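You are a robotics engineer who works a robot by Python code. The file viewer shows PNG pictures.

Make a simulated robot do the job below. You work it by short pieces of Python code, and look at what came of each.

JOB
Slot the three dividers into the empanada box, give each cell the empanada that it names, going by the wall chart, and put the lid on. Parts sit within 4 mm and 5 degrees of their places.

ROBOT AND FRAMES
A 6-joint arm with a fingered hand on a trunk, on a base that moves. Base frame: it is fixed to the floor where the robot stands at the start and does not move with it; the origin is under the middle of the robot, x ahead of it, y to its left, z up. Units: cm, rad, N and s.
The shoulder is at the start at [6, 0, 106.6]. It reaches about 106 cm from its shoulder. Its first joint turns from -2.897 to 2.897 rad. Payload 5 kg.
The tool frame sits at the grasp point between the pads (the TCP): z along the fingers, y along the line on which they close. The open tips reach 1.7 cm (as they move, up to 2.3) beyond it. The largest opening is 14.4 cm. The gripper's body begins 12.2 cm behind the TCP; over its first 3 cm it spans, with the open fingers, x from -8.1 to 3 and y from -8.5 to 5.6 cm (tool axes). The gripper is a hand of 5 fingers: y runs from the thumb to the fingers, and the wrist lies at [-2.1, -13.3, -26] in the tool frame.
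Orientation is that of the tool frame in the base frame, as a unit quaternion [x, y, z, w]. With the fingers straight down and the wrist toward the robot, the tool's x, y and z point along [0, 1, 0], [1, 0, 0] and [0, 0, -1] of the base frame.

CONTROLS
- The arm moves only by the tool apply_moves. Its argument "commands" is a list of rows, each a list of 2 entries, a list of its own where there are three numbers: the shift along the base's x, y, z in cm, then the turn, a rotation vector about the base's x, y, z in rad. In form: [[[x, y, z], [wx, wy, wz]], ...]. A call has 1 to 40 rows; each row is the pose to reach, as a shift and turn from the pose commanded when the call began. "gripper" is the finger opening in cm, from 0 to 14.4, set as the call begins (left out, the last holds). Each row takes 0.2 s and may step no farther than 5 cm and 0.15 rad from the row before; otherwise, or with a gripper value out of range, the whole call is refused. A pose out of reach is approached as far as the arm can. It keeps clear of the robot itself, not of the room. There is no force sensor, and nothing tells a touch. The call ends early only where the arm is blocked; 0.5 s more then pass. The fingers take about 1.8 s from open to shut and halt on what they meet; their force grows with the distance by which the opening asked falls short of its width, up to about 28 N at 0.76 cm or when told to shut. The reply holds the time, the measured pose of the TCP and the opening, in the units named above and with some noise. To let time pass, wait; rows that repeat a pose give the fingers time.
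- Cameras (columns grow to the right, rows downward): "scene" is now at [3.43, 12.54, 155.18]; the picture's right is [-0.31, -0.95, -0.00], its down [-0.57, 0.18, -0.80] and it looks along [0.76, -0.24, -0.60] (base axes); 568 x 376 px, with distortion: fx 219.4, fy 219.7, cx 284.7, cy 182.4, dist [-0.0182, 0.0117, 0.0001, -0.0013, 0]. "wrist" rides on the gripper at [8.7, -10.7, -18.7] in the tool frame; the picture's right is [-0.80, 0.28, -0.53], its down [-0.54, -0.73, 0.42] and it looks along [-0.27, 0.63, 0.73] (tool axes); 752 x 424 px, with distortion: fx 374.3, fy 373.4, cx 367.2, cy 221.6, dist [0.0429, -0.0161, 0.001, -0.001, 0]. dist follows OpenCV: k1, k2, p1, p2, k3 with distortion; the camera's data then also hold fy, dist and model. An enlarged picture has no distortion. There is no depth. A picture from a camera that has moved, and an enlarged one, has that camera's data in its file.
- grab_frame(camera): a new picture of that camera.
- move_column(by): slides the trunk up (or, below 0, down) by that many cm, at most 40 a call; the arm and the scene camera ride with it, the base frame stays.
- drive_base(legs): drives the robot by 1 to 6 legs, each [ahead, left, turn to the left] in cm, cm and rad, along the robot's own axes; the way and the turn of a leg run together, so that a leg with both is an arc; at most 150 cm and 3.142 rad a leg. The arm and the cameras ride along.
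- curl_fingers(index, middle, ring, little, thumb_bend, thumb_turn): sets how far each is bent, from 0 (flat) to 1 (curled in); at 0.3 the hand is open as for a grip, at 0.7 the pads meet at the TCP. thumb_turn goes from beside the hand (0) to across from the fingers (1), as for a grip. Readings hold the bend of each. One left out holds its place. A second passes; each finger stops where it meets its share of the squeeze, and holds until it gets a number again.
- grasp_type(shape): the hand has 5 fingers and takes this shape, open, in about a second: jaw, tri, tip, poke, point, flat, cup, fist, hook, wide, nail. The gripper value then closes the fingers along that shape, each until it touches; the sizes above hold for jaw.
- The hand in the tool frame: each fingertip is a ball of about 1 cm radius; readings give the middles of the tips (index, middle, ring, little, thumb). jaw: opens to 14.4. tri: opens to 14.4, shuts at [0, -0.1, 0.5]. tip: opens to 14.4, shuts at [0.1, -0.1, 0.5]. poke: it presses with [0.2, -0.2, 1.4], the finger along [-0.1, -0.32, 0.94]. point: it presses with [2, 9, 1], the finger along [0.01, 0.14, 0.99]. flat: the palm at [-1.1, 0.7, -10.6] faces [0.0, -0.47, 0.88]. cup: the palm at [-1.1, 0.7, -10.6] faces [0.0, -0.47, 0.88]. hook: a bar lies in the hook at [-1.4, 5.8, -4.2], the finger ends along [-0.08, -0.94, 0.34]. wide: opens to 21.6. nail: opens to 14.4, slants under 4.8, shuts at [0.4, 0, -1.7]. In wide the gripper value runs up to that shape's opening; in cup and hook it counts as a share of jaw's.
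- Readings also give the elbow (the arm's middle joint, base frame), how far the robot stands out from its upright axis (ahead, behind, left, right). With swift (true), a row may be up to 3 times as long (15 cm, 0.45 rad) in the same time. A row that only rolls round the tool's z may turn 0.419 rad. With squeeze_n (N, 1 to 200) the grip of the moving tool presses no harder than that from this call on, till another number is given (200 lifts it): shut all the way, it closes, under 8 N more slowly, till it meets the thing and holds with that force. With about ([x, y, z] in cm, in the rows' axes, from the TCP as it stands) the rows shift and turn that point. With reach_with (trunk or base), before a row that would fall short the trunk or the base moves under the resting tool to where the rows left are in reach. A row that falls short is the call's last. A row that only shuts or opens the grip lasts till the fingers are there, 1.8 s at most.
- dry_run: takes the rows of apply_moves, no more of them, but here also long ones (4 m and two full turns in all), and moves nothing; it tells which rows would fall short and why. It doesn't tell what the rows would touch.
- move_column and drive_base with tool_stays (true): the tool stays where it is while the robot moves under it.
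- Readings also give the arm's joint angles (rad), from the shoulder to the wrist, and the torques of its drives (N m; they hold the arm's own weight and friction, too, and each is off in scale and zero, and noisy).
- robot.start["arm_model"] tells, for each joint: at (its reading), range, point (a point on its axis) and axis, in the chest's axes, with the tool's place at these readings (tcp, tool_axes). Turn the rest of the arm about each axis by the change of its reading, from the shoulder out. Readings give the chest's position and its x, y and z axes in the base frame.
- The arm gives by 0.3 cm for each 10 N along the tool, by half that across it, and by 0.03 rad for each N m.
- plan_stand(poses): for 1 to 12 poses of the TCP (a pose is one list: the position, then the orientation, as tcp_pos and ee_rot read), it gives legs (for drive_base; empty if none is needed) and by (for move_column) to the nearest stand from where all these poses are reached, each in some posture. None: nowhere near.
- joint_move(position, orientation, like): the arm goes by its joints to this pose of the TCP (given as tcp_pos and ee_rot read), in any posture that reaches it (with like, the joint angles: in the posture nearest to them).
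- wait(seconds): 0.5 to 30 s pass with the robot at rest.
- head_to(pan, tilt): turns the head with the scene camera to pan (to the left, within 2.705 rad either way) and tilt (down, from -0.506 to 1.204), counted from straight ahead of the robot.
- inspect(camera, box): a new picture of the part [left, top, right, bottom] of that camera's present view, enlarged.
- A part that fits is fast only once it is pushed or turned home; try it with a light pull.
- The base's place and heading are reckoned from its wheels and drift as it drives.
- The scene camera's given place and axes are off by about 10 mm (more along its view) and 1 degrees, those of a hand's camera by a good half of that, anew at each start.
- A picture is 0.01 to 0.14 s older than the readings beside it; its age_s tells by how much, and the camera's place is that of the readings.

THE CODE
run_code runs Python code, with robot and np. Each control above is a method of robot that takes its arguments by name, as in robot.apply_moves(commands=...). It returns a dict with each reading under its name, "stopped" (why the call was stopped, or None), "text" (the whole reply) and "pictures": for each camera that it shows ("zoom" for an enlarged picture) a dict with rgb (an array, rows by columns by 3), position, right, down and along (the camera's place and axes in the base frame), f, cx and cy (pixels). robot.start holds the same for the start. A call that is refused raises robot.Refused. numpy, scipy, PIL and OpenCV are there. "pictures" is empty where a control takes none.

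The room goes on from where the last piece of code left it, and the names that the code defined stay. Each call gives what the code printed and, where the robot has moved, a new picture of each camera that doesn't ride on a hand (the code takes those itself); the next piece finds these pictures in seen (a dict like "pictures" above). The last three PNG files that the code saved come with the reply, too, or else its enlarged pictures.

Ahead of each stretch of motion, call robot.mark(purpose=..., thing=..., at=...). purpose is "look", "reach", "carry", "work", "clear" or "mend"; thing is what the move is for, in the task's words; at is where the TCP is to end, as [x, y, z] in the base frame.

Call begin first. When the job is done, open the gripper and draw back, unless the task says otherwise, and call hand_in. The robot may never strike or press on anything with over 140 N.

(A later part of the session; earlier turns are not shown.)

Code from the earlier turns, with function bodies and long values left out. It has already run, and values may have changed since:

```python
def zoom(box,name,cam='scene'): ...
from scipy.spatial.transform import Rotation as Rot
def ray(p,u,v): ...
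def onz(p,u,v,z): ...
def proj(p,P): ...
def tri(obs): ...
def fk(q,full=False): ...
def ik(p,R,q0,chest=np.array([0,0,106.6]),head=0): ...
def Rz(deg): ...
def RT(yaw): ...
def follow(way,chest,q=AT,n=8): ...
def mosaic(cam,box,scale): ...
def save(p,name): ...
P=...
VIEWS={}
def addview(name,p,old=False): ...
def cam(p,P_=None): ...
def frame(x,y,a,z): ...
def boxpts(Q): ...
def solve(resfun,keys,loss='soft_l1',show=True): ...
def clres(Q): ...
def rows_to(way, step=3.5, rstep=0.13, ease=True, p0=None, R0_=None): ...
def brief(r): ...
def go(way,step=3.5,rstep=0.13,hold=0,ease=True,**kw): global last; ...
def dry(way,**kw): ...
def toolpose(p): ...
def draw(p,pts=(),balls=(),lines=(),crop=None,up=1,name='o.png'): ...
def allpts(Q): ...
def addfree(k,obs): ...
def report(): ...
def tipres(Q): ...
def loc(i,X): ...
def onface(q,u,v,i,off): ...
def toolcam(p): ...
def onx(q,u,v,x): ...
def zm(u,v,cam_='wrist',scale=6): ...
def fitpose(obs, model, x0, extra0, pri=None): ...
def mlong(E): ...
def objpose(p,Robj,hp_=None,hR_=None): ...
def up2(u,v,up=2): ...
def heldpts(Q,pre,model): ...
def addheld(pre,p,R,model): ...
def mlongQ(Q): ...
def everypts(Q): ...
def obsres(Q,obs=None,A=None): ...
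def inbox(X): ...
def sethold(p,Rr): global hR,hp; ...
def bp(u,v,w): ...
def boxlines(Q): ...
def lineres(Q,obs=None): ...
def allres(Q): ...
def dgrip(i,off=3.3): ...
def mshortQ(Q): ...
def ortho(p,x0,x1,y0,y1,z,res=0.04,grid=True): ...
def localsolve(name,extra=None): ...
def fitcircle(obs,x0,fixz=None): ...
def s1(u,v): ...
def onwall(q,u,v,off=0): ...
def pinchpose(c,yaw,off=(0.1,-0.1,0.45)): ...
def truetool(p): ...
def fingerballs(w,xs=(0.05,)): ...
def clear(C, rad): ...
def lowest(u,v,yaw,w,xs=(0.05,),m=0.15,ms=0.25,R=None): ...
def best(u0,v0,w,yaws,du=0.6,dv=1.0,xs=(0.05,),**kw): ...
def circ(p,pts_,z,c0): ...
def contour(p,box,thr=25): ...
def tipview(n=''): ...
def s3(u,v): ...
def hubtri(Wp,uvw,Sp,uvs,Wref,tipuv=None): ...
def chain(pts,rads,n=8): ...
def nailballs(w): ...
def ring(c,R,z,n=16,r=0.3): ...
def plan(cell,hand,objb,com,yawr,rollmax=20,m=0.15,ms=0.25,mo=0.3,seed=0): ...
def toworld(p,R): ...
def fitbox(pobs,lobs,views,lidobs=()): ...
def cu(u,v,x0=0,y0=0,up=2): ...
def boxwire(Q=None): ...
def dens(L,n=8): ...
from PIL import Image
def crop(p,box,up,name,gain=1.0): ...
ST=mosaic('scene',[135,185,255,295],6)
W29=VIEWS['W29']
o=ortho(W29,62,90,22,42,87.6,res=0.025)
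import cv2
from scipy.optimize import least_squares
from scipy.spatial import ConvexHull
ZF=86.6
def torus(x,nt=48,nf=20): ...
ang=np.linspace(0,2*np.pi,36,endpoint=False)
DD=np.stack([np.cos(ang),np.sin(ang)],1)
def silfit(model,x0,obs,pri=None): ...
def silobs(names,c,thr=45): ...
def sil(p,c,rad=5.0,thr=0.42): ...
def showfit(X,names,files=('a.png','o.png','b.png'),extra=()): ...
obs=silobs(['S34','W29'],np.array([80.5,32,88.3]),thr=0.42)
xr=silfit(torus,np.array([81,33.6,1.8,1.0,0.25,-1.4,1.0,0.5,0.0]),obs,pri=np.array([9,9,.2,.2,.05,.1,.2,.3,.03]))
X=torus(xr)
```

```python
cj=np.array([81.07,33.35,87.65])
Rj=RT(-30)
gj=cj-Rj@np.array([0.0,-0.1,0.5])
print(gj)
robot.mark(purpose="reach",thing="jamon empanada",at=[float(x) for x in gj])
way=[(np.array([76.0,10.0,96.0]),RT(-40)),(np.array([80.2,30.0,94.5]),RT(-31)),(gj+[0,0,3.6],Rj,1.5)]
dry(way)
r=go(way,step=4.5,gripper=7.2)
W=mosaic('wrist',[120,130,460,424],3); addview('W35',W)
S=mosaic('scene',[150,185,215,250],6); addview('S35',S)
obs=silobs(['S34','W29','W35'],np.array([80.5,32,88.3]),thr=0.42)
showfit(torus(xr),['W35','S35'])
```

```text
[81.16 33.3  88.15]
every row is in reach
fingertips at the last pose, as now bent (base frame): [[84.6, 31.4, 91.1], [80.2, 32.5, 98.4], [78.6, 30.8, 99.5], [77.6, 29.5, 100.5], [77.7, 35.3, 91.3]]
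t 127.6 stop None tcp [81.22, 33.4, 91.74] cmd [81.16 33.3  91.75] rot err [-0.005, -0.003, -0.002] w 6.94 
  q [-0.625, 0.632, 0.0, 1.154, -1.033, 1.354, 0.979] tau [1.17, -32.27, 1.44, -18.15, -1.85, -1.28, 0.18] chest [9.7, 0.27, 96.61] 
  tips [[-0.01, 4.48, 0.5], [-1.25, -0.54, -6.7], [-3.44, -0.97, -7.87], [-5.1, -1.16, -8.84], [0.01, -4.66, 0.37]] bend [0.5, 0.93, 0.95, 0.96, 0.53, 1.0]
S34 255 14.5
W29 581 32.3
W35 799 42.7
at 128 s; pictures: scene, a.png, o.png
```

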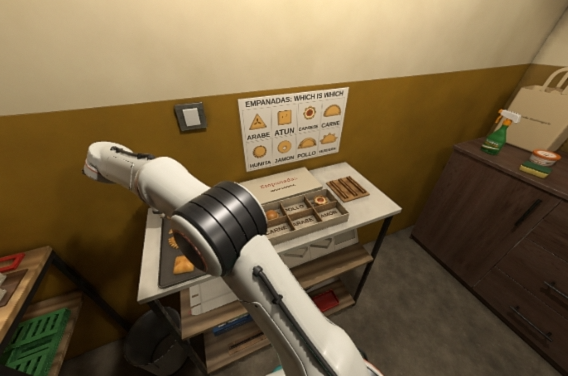

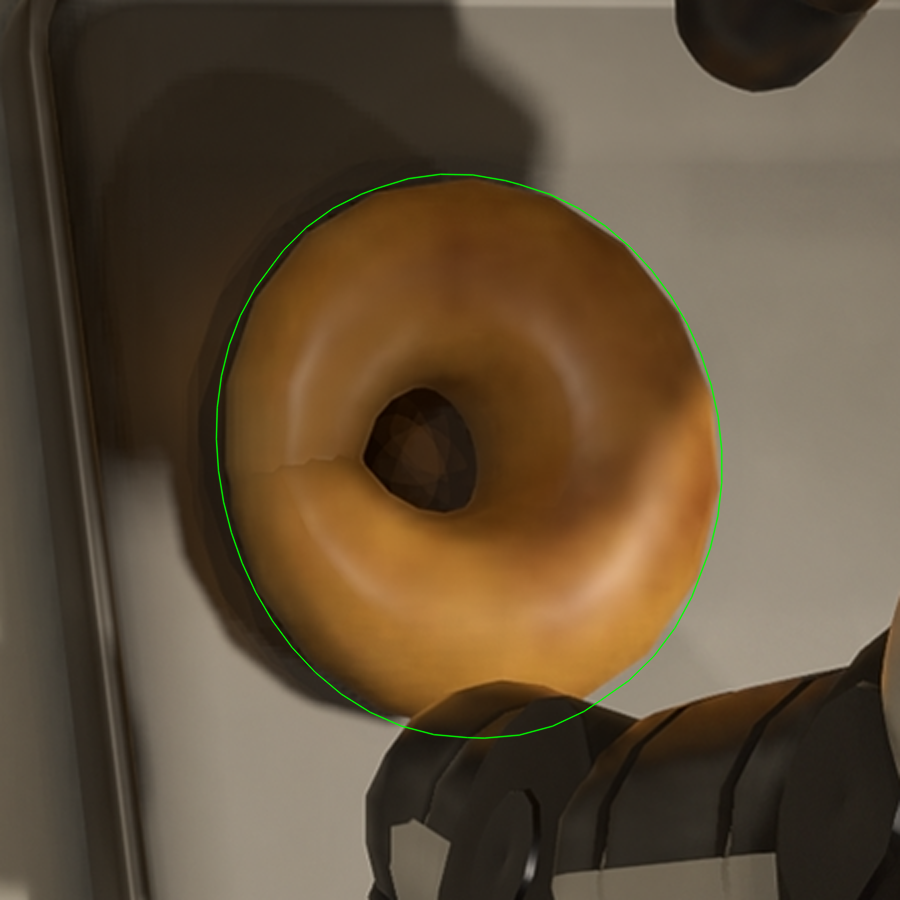

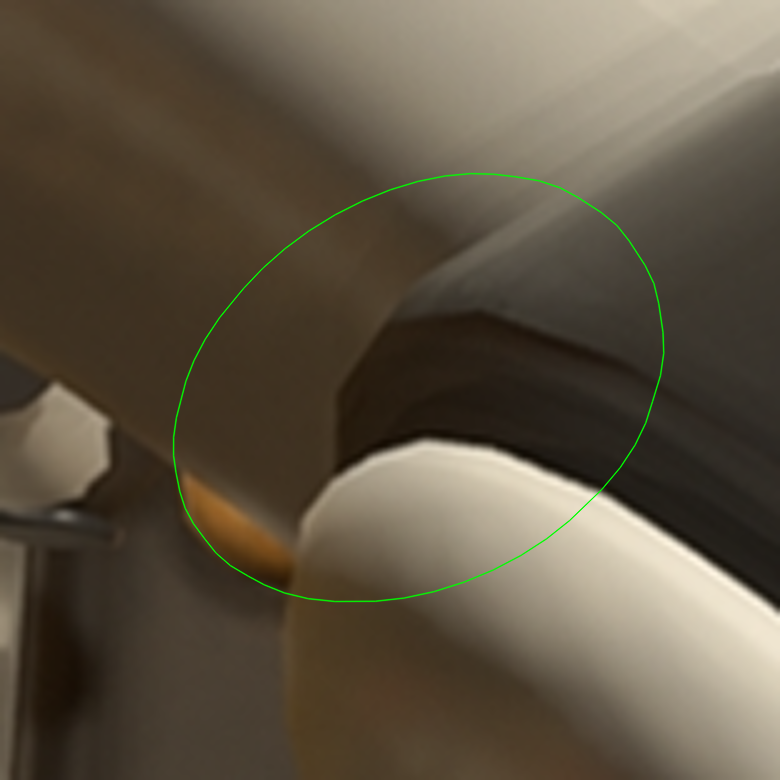

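```python
print(truetool(W)[0])
Rj=RT(-30)@Rot.from_euler('x',-2.0,degrees=True).as_matrix()
gj=np.array([81.02,33.27,87.68])-Rj@np.array([0.0,-0.09,0.45])
r=go([(gj+[0,0,0.8],Rj,1.2),(gj,Rj,0.4)])
W=mosaic('wrist',[200,200,440,424],4); addview('W36',W)
tp,tR=truetool(W); tips=np.array(r['fingertips'])[[0,4]]@tR.T+tp
print('tips',tips,'mid',tips.mean(0))
X=torus(xr); uv=proj(cam(W),X); h=ConvexHull(uv); L=X[list(h.vertices)+[h.vertices[0]]]
draw(W,lines=[L],name='a.png')
```

```text
[81.22 33.34 91.82]
t 129.0 stop None tcp [81.09, 33.43, 88.23] cmd [81.08 33.23 88.13] rot err [0.005, 0.004, 0.002] w 6.96 
  q [-0.635, 0.642, 0.0, 1.236, -1.059, 1.264, 1.098] tau [0.84, -31.29, 1.43, -15.5, -1.57, -1.01, 0.15] chest [9.69, 0.27, 96.62] 
  tips [[-0.01, 4.48, 0.5], [-1.25, -0.54, -6.7], [-3.44, -0.97, -7.87], [-5.1, -1.16, -8.84], [-0.12, -4.78, 0.45]] bend [0.5, 0.93, 0.95, 0.96, 0.53, 1.0]
tips [[85.1  31.13 87.86]
 [77.02 35.65 87.63]] mid [81.06 33.39 87.74]
at 129 s; pictures: scene, a.png
```

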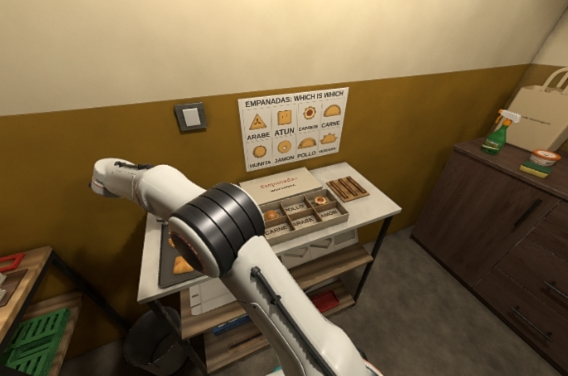

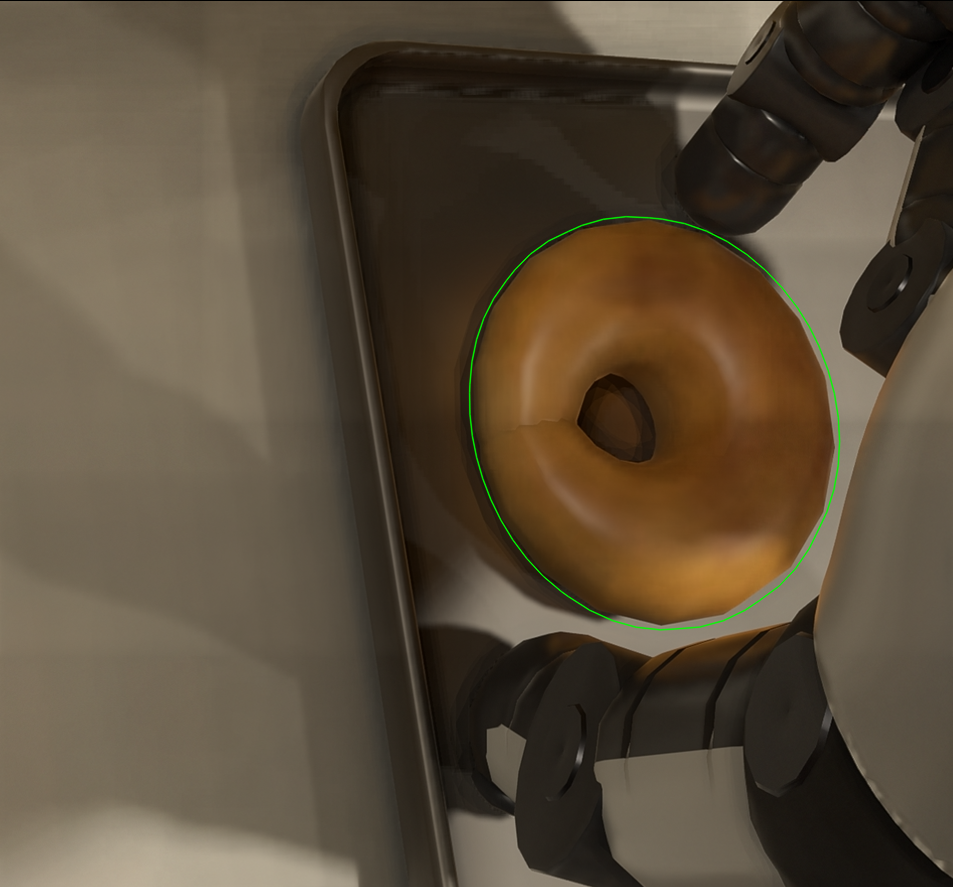

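```python
r=robot.apply_moves(commands=[[[0,0,0],[0,0,0]]],gripper=5.0,squeeze_n=8); last=r
print(r['gripper_width'],r['fingertips'],r['tcp_pos'],r['joint torques'],r['time_s'])
W=mosaic('wrist',[200,200,440,424],4); addview('W37',W)
draw(W,lines=[L],name='a.png')
```

```text
5.13 [[0.15, 3.3, 0.6], [-1.21, -0.48, -7.65], [-3.44, -1.0, -8.5], [-5.01, -1.06, -9.52], [0.02, -4.01, 0.41]] [81.04, 33.45, 88.24] [1.03, -31.1, 0.66, -16.11, -1.85, -0.83, 0.12] 130.5
at 131 s; pictures: scene, a.png
```

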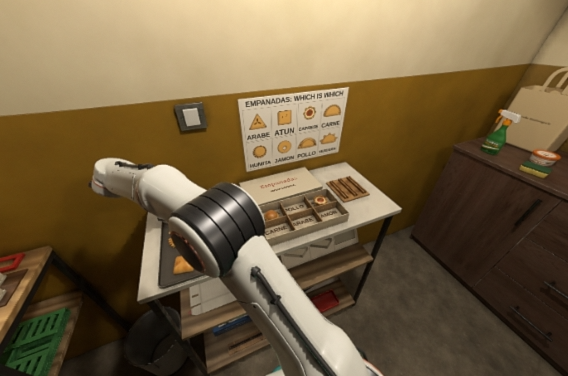

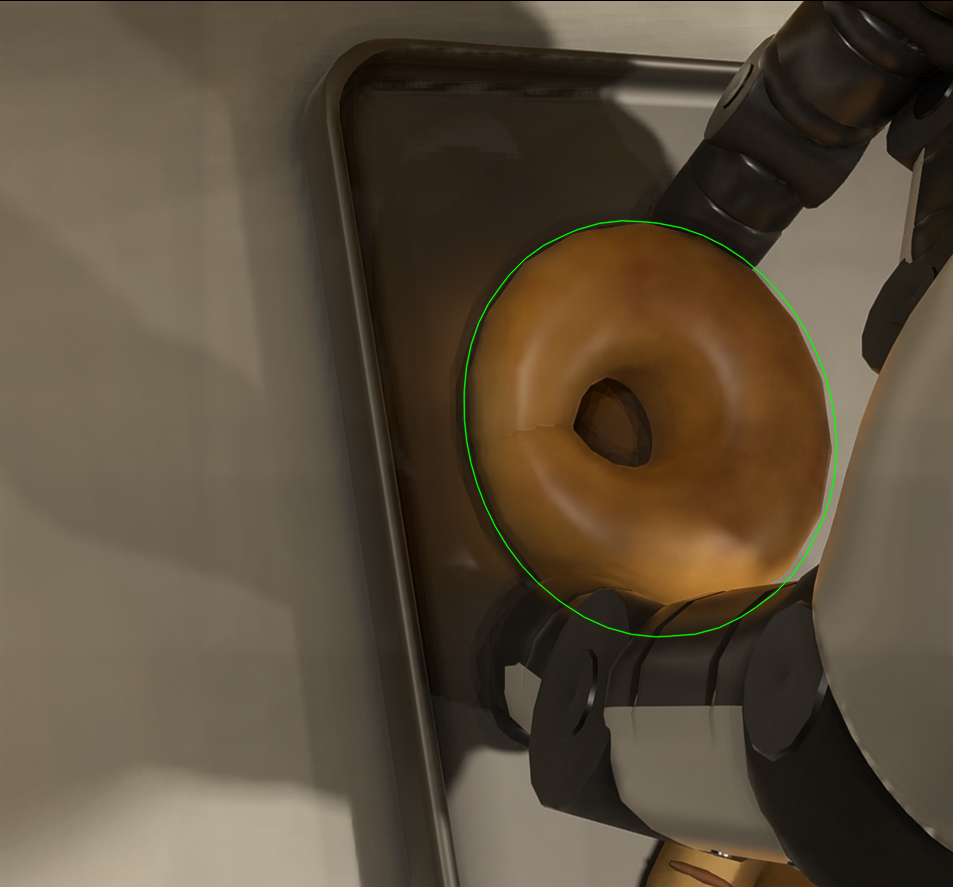

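```python
r=robot.apply_moves(commands=[[[0,0,0],[0,0,0]]],gripper=4.2,squeeze_n=8); last=r
print(r['gripper_width'],r['fingertips'],r['tcp_pos'],r['joint torques'],r['time_s'])
W=mosaic('wrist',[200,200,440,424],4); addview('W38',W)
draw(W,lines=[L],name='a.png')
```

```text
5.08 [[0.03, 3.32, 0.54], [-1.2, -0.39, -8.17], [-3.59, -0.81, -9.2], [-5.16, -0.95, -9.95], [-0.03, -3.9, 0.34]] [81.05, 33.44, 88.25] [1.15, -30.66, 2.07, -16.07, -1.72, -0.86, 0.05] 131.1
at 131 s; pictures: scene, a.png
```

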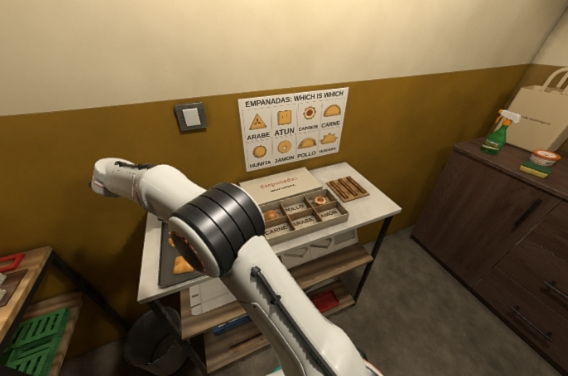

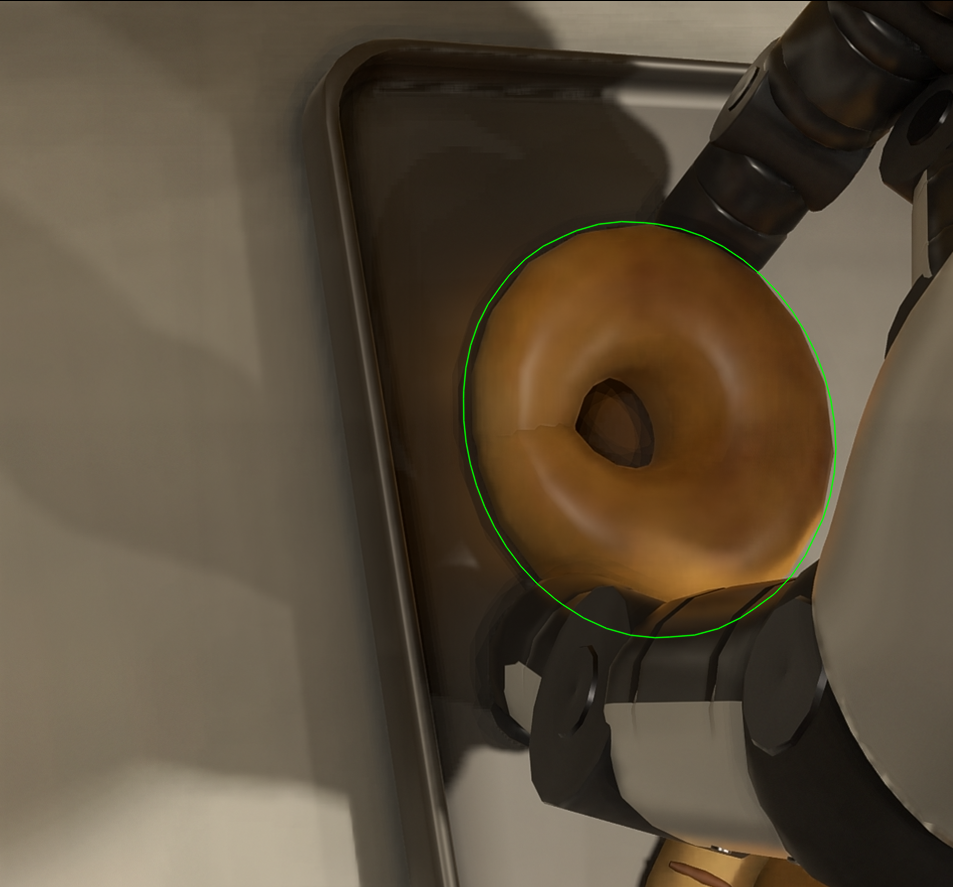

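```python
robot.mark(purpose="carry",thing="jamon empanada",at=[float(x) for x in bp(-3.8,-10.3,4.0)])
tp0,tR0=truetool(W)
r=go([(gj+[0,0,1.2],Rj,0.6),(gj+[-0.5,-0.8,5.5],Rj,1.8)])
W=mosaic('wrist',[200,200,440,424],4); addview('W39',W)
tp,tR=truetool(W)
Xj=(torus(xr)-tp0)@tR0   # ring in the tool frame
X=Xj@tR.T+tp; uv=proj(cam(W),X); h=ConvexHull(uv); L=X[list(h.vertices)+[h.vertices[0]]]
draw(W,lines=[L],name='a.png')
print(Xj.min(0),Xj.max(0))
print(best(-3.8,-10.3,5.9,list(range(-70,-45,3))))
print(best(-3.8,-10.3,5.9,list(range(46,70,3))))
```

```text
t 132.8 stop None tcp [80.67, 32.69, 93.57] cmd [80.58 32.43 93.63] rot err [0.004, 0.002, 0.003] w 5.09 
  q [-0.628, 0.585, 0.0, 1.194, -1.059, 1.353, 0.993] tau [0.79, -32.49, 1.15, -18.11, -2.01, -1.09, 0.24] chest [9.7, 0.27, 96.61] 
  tips [[0.03, 3.32, 0.54], [-1.16, -0.43, -8.43], [-3.54, -0.65, -9.26], [-5.33, -0.7, -10.0], [-0.03, -3.9, 0.34]] bend [0.56, 1.0, 1.0, 1.0, 0.55, 1.0]
[-2.97 -3.27 -1.39] [2.94 2.74 1.66]
[(-70, 4.7, np.float64(0.0), np.float64(-0.0)), (-67, 4.55, np.float64(0.0), np.float64(-0.0)), (-64, 4.4, np.float64(0.0), np.float64(-0.0)), (-61, 4.2, np.float64(0.0), np.float64(-0.0)), (-58, 4.0, np.float64(0.0), np.float64(-0.0)), (-55, 3.8, np.float64(0.0), np.float64(-0.0)), (-52, 4.15, np.float64(0.0), np.float64(-0.0)), (-49, 4.7, np.float64(0.0), np.float64(-0.0)), (-46, 5.1, np.float64(0.15), np.float64(-0.0))]
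[(46, 5.0, np.float64(0.15), np.float64(-0.0)), (49, 4.7, np.float64(0.15), np.float64(-0.0)), (52, 4.25, np.float64(0.0), np.float64(-0.0)), (55, 3.75, np.float64(0.0), np.float64(-0.0)), (58, 3.95, np.float64(0.0), np.float64(-0.0)), (61, 4.15, np.float64(0.0), np.float64(-0.0)), (64, 4.3, np.float64(0.0), np.float64(-0.0)), (67, 4.45, np.float64(0.0), np.float64(-0.0))]
at 133 s; pictures: scene, a.png
```

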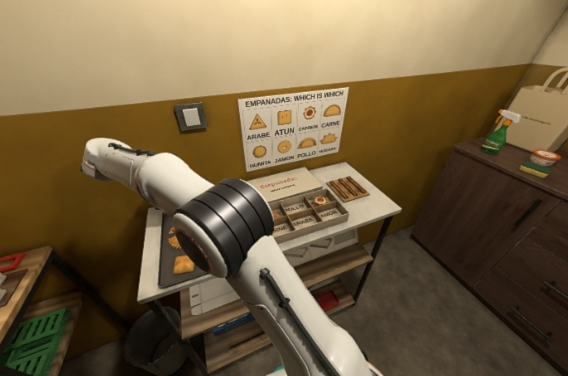

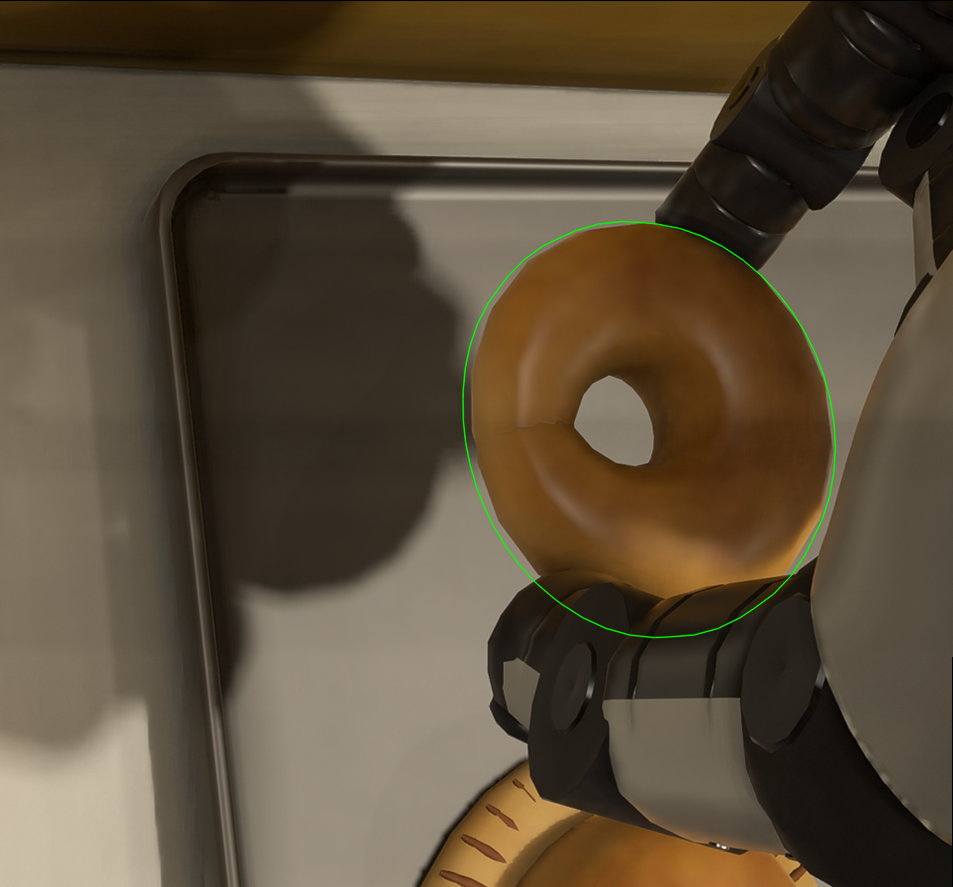

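```python
Rjp=RT(-56.5+np.degrees(P['ba']))@Rot.from_euler('x',-1.0,degrees=True).as_matrix()
tj=bp(-3.95,-10.25,7.0)
way=[(np.array([75.5,19.0,96.0]),RT(-35)@Rot.from_euler('x',-2.0,degrees=True).as_matrix()),(np.array([65.0,-14.0,95.5]),Rjp),(tj,Rjp,2.0)]
dry(way)
r=go(way,step=3.5)
W=mosaic('wrist',[120,160,460,424],3); addview('W40',W)
draw(W,lines=dens(boxwire()),name='a.png')
S=mosaic('scene',[270,175,360,250],6); addview('S40',S)
draw(S,lines=dens(boxwire()),name='o.png',up=2)
print(np.round(inbox(truetool(W)[0]),2))
```

```text
every row is in reach
fingertips at the last pose, as now bent (base frame): [[65.4, -23.9, 92.9], [62.0, -21.5, 101.8], [60.0, -22.9, 102.7], [58.6, -23.8, 103.4], [60.8, -18.2, 93.0]]
t 137.7 stop None tcp [63.34, -21.32, 93.38] cmd [ 63.23 -21.24  93.49] rot err [-0.001, -0.001, 0.001] w 4.96 
  q [0.309, -0.11, 0.0, 2.096, -0.792, 0.775, 0.768] tau [0.4, -17.02, 0.95, -18.51, -1.01, -1.42, 0.26] chest [9.73, 0.03, 96.7] 
  tips [[-0.07, 3.54, 0.59], [-1.16, -0.43, -8.43], [-3.54, -0.65, -9.26], [-5.33, -0.7, -10.0], [0.05, -3.77, 0.45]] bend [0.55, 1.0, 1.0, 1.0, 0.55, 1.0]
[ -3.66 -10.43   6.97]
at 138 s; pictures: scene, a.png, o.png
```

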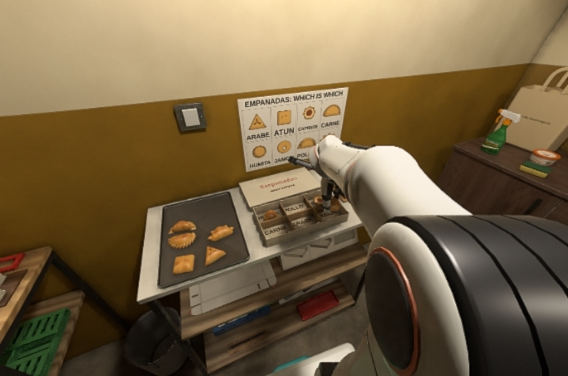

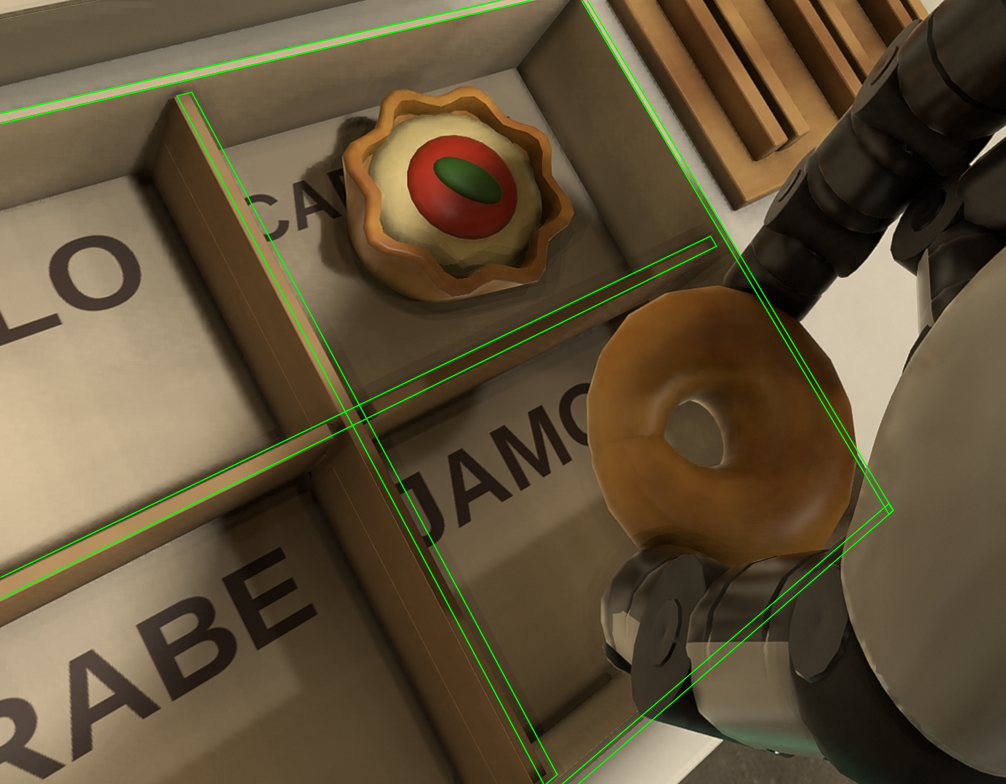

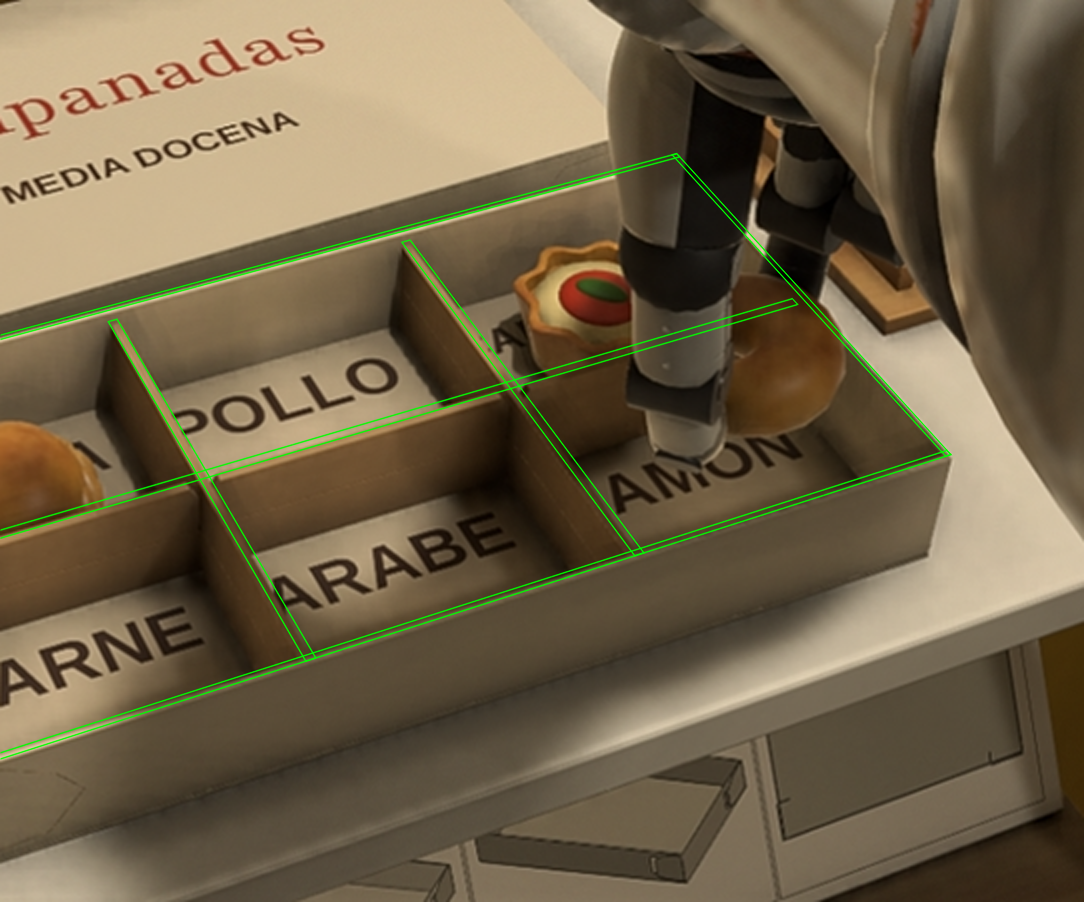

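```python
pl=bp(-4.15,-10.15,4.1)
robot.mark(purpose="carry",thing="jamon empanada",at=[float(x) for x in pl])
r=go([(pl+[0,0,1.2],Rjp,1.0),(pl,Rjp,0.5)])
W=mosaic('wrist',[180,180,460,424],4); addview('W41',W)
draw(W,lines=dens(boxwire()),name='a.png')
S=mosaic('scene',[295,180,355,240],6); addview('S41',S)
draw(S,lines=dens(boxwire()),name='o.png',up=3)
print(np.round(inbox(truetool(W)[0]),2))
```

```text
t 139.4 stop None tcp [63.0, -21.06, 90.55] cmd [ 63.02 -21.16  90.59] rot err [-0.001, -0.001, 0.001] w 4.96 
  q [0.307, -0.087, 0.0, 2.149, -0.831, 0.705, 0.862] tau [0.41, -17.99, 1.01, -17.49, -0.96, -1.48, 0.29] chest [9.73, 0.03, 96.7] 
  tips [[-0.07, 3.54, 0.59], [-1.16, -0.43, -8.43], [-3.54, -0.65, -9.26], [-5.33, -0.7, -10.0], [0.05, -3.77, 0.45]] bend [0.55, 1.0, 1.0, 1.0, 0.55, 1.0]
[ -4.14 -10.25   4.11]
at 139 s; pictures: scene, a.png, o.png
```

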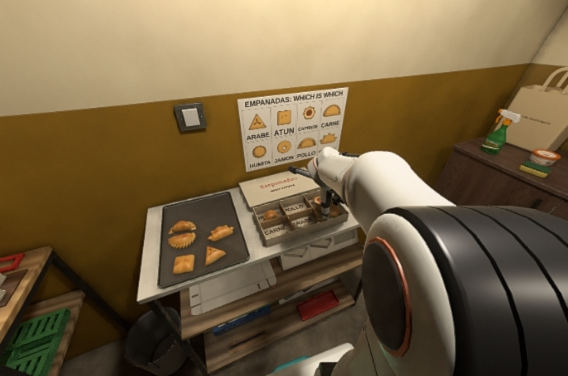

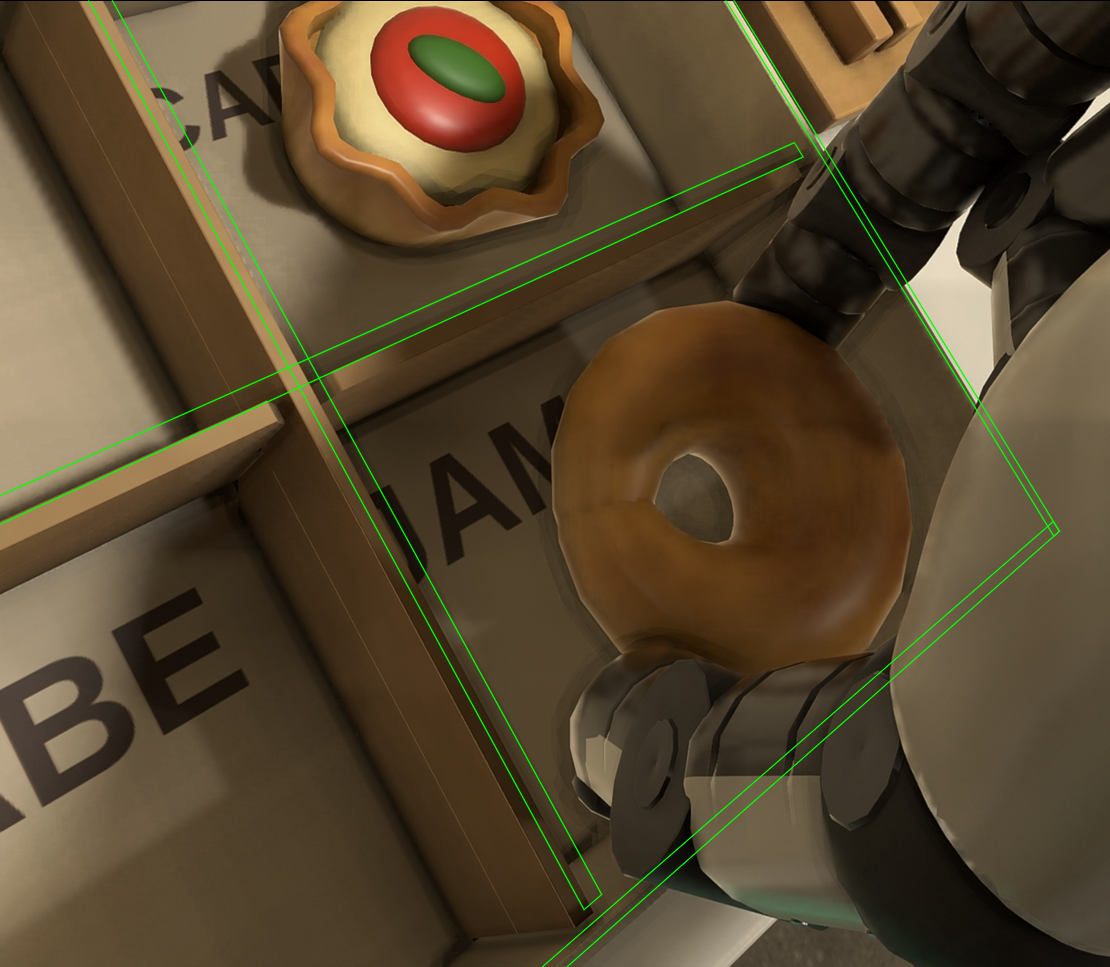

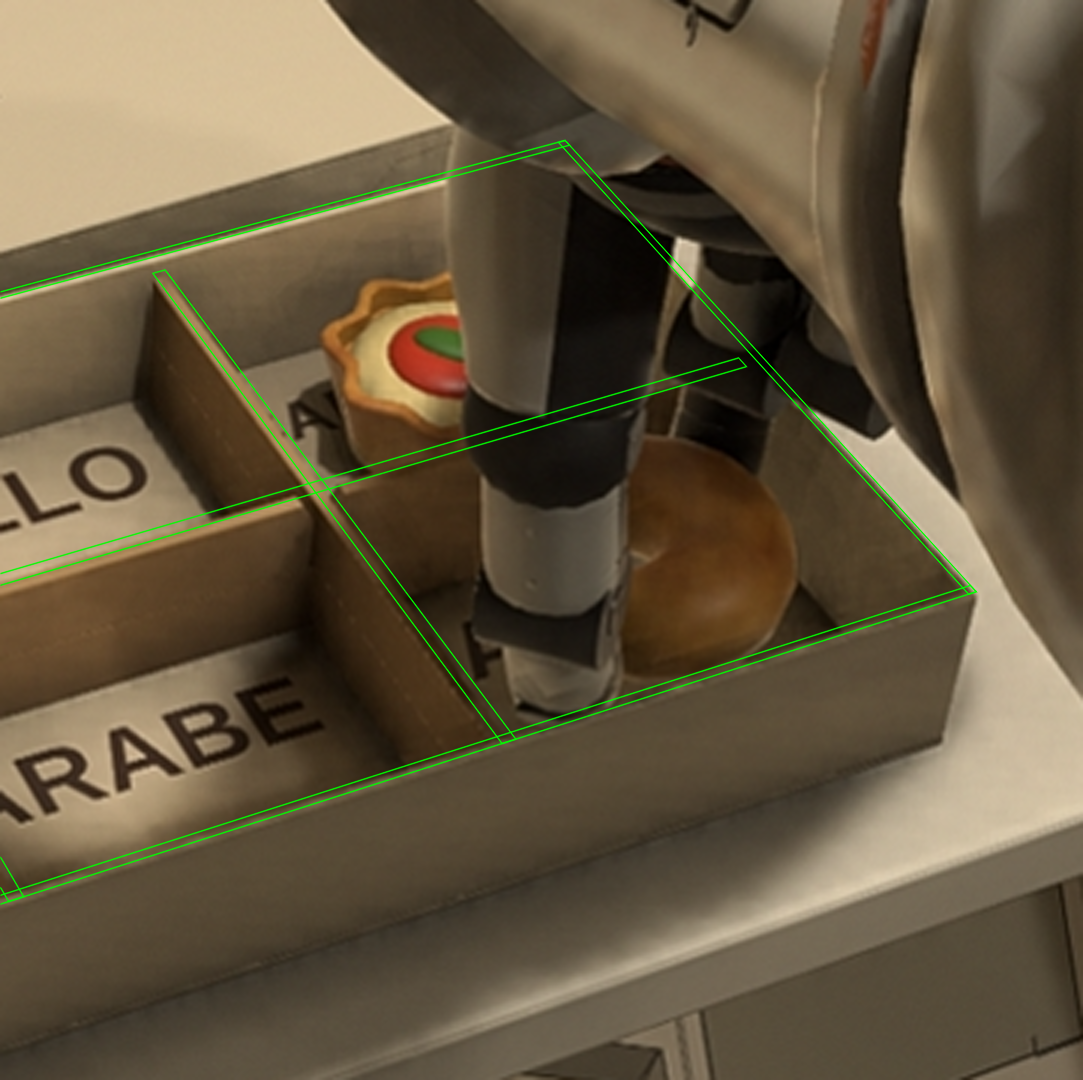

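```python
up=bp(-4.05,-10.2,8.0)
robot.mark(purpose="clear",thing="jamon empanada",at=[float(x) for x in up])
p1=bp(-4.05,-10.2,4.05)
r=go([(p1,Rjp,0.3)],hold=1,gripper=6.0)
r=go([(p1+[0,0,1.2],Rjp,0.8),(up,Rjp,2.0)])
W=mosaic('wrist',[20,120,460,424],3); addview('W42',W)
draw(W,lines=dens(boxwire()),name='a.png')
S=mosaic('scene',[250,160,360,250],6); addview('S42',S)
draw(S,lines=dens(boxwire()),name='o.png',up=2)
```

```text
t 140.3 stop None tcp [63.02, -21.36, 90.49] cmd [ 63.13 -21.2   90.54] rot err [-0.001, -0.001, 0.001] w 5.63 
  q [0.309, -0.084, 0.0, 2.149, -0.831, 0.7, 0.864] tau [0.47, -17.68, 1.24, -17.81, -0.88, -1.46, 0.26] chest [9.73, 0.03, 96.7] 
  tips [[0.01, 3.89, 0.68], [-1.13, -0.48, -8.38], [-3.66, -0.63, -9.24], [-5.38, -0.8, -9.98], [-0.18, -4.31, 0.42]] bend [0.53, 1.0, 1.0, 1.0, 0.54, 1.0]
t 141.6 stop None tcp [63.22, -21.21, 94.39] cmd [ 63.13 -21.2   94.49] rot err [-0.001, -0.001, 0.001] w 5.84 
  q [0.311, -0.122, 0.0, 2.084, -0.782, 0.799, 0.74] tau [1.38, -16.64, 1.93, -17.95, -0.85, -1.62, 0.21] chest [9.73, 0.03, 96.7] 
  tips [[0.07, 3.89, 0.51], [-1.24, -0.61, -6.69], [-3.41, -0.99, -7.79], [-5.04, -1.2, -8.8], [-0.18, -4.31, 0.42]] bend [0.52, 0.93, 0.95, 0.96, 0.53, 1.0]
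at 142 s; pictures: scene, a.png, o.png
```

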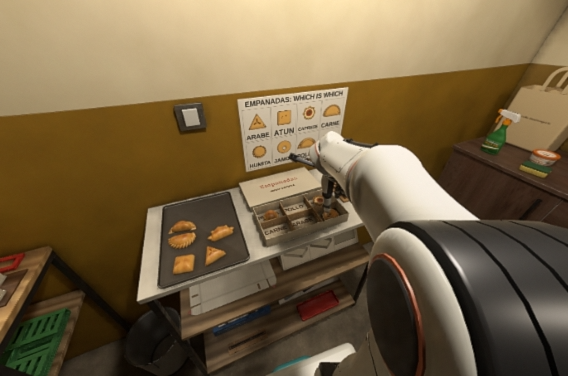

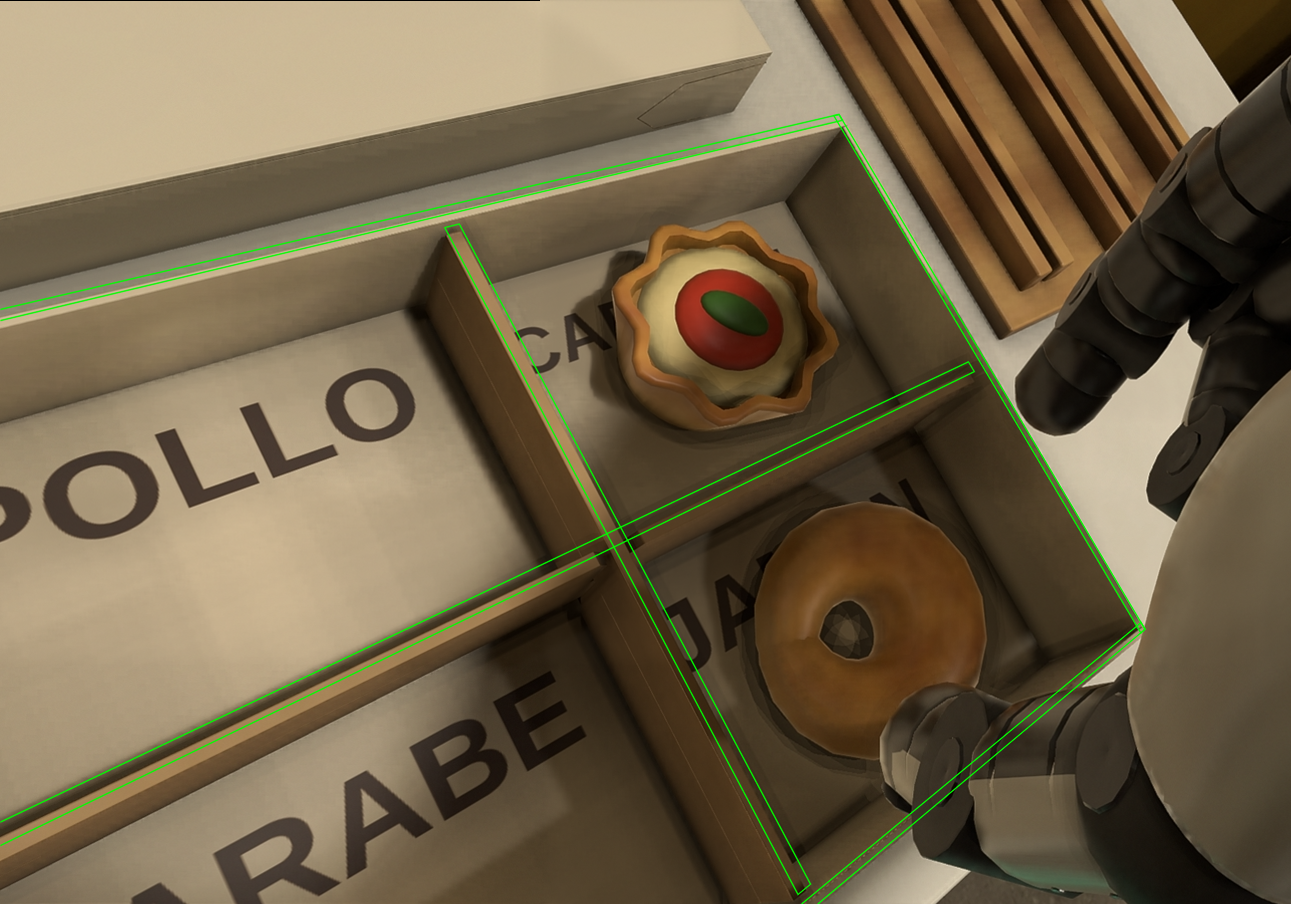

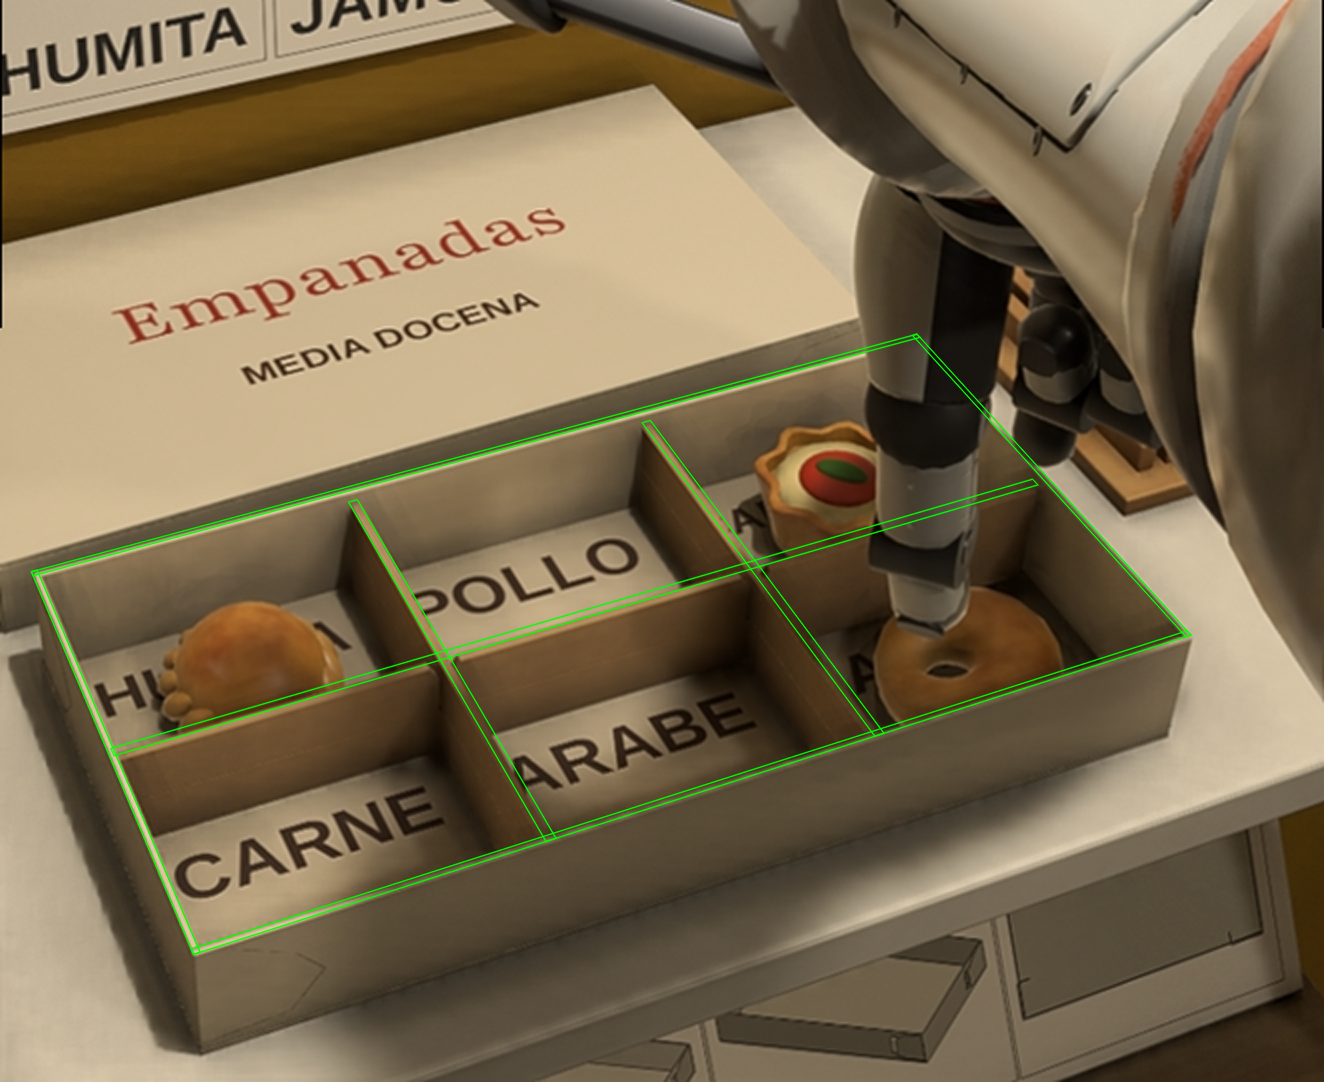

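```python
ST=mosaic('scene',[155,205,245,285],6); addview('S43',ST)
c=np.array([70.5,30.3,87.5])
for n in VIEWS:
    p=VIEWS[n]; q=cam(p); d=c-np.array(q['position'])
    if d@np.array(q['along'])<=0: continue
    uv=proj(q,[c])[0]; H,Wd=p['rgb'].shape[:2]
    if 0<uv[0]<Wd and 0<uv[1]<H: print(n,uv.round(),(Wd,H),'px/cm',round(q['f']/np.linalg.norm(d),1),'cam',np.round(q['position'],1))
def cropat(n,c,half,name,up=None,gain=1.0):
    p=VIEWS[n]; q=cam(p); uv=proj(q,[c])[0]; s=q['f']/np.linalg.norm(np.array(q['position'])-c)*half
    box=[int(uv[0]-s),int(uv[1]-s),int(uv[0]+s),int(uv[1]+s)]
    up=up or max(1,int(round(550/s))); crop(p,box,up,name,gain); print(n,'box',box,'up',up); return box,up
cropat('S43',c,7,'a.png'); cropat('W29',c,8,'o.png'); cropat('W18',c,8,'b.png')
```

```text
S0 [254. 462.] (1448, 844) px/cm 13.5 cam [  3.3  11.8 155.6]
S1 [313. 472.] (1690, 996) px/cm 15.7 cam [ 13.2  11.7 145.7]
S18 [ 73. 561.] (1145, 782) px/cm 15.7 cam [ 13.3  11.9 145.6]
S19 [ 73. 561.] (722, 601) px/cm 15.8 cam [ 13.4  11.9 145.6]
S21 [ 12. 351.] (571, 378) px/cm 15.8 cam [ 13.3  11.9 145.6]
W29 [322. 524.] (1643, 1174) px/cm 37.6 cam [ 61.8  19.8 111.8]
S34 [283. 291.] (723, 662) px/cm 15.7 cam [ 13.3  11.8 145.6]
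S35 [194. 290.] (392, 391) px/cm 15.8 cam [ 13.3  12.  145.6]
S43 [163. 171.] (542, 482) px/cm 15.7 cam [ 13.2  11.8 145.6]
S43 box [52, 60, 272, 281] up 5
W29 box [20, 222, 623, 824] up 2
W18 box [-103, 1442, 482, 2027] up 2
at 142 s; pictures: a.png, o.png, b.png
```

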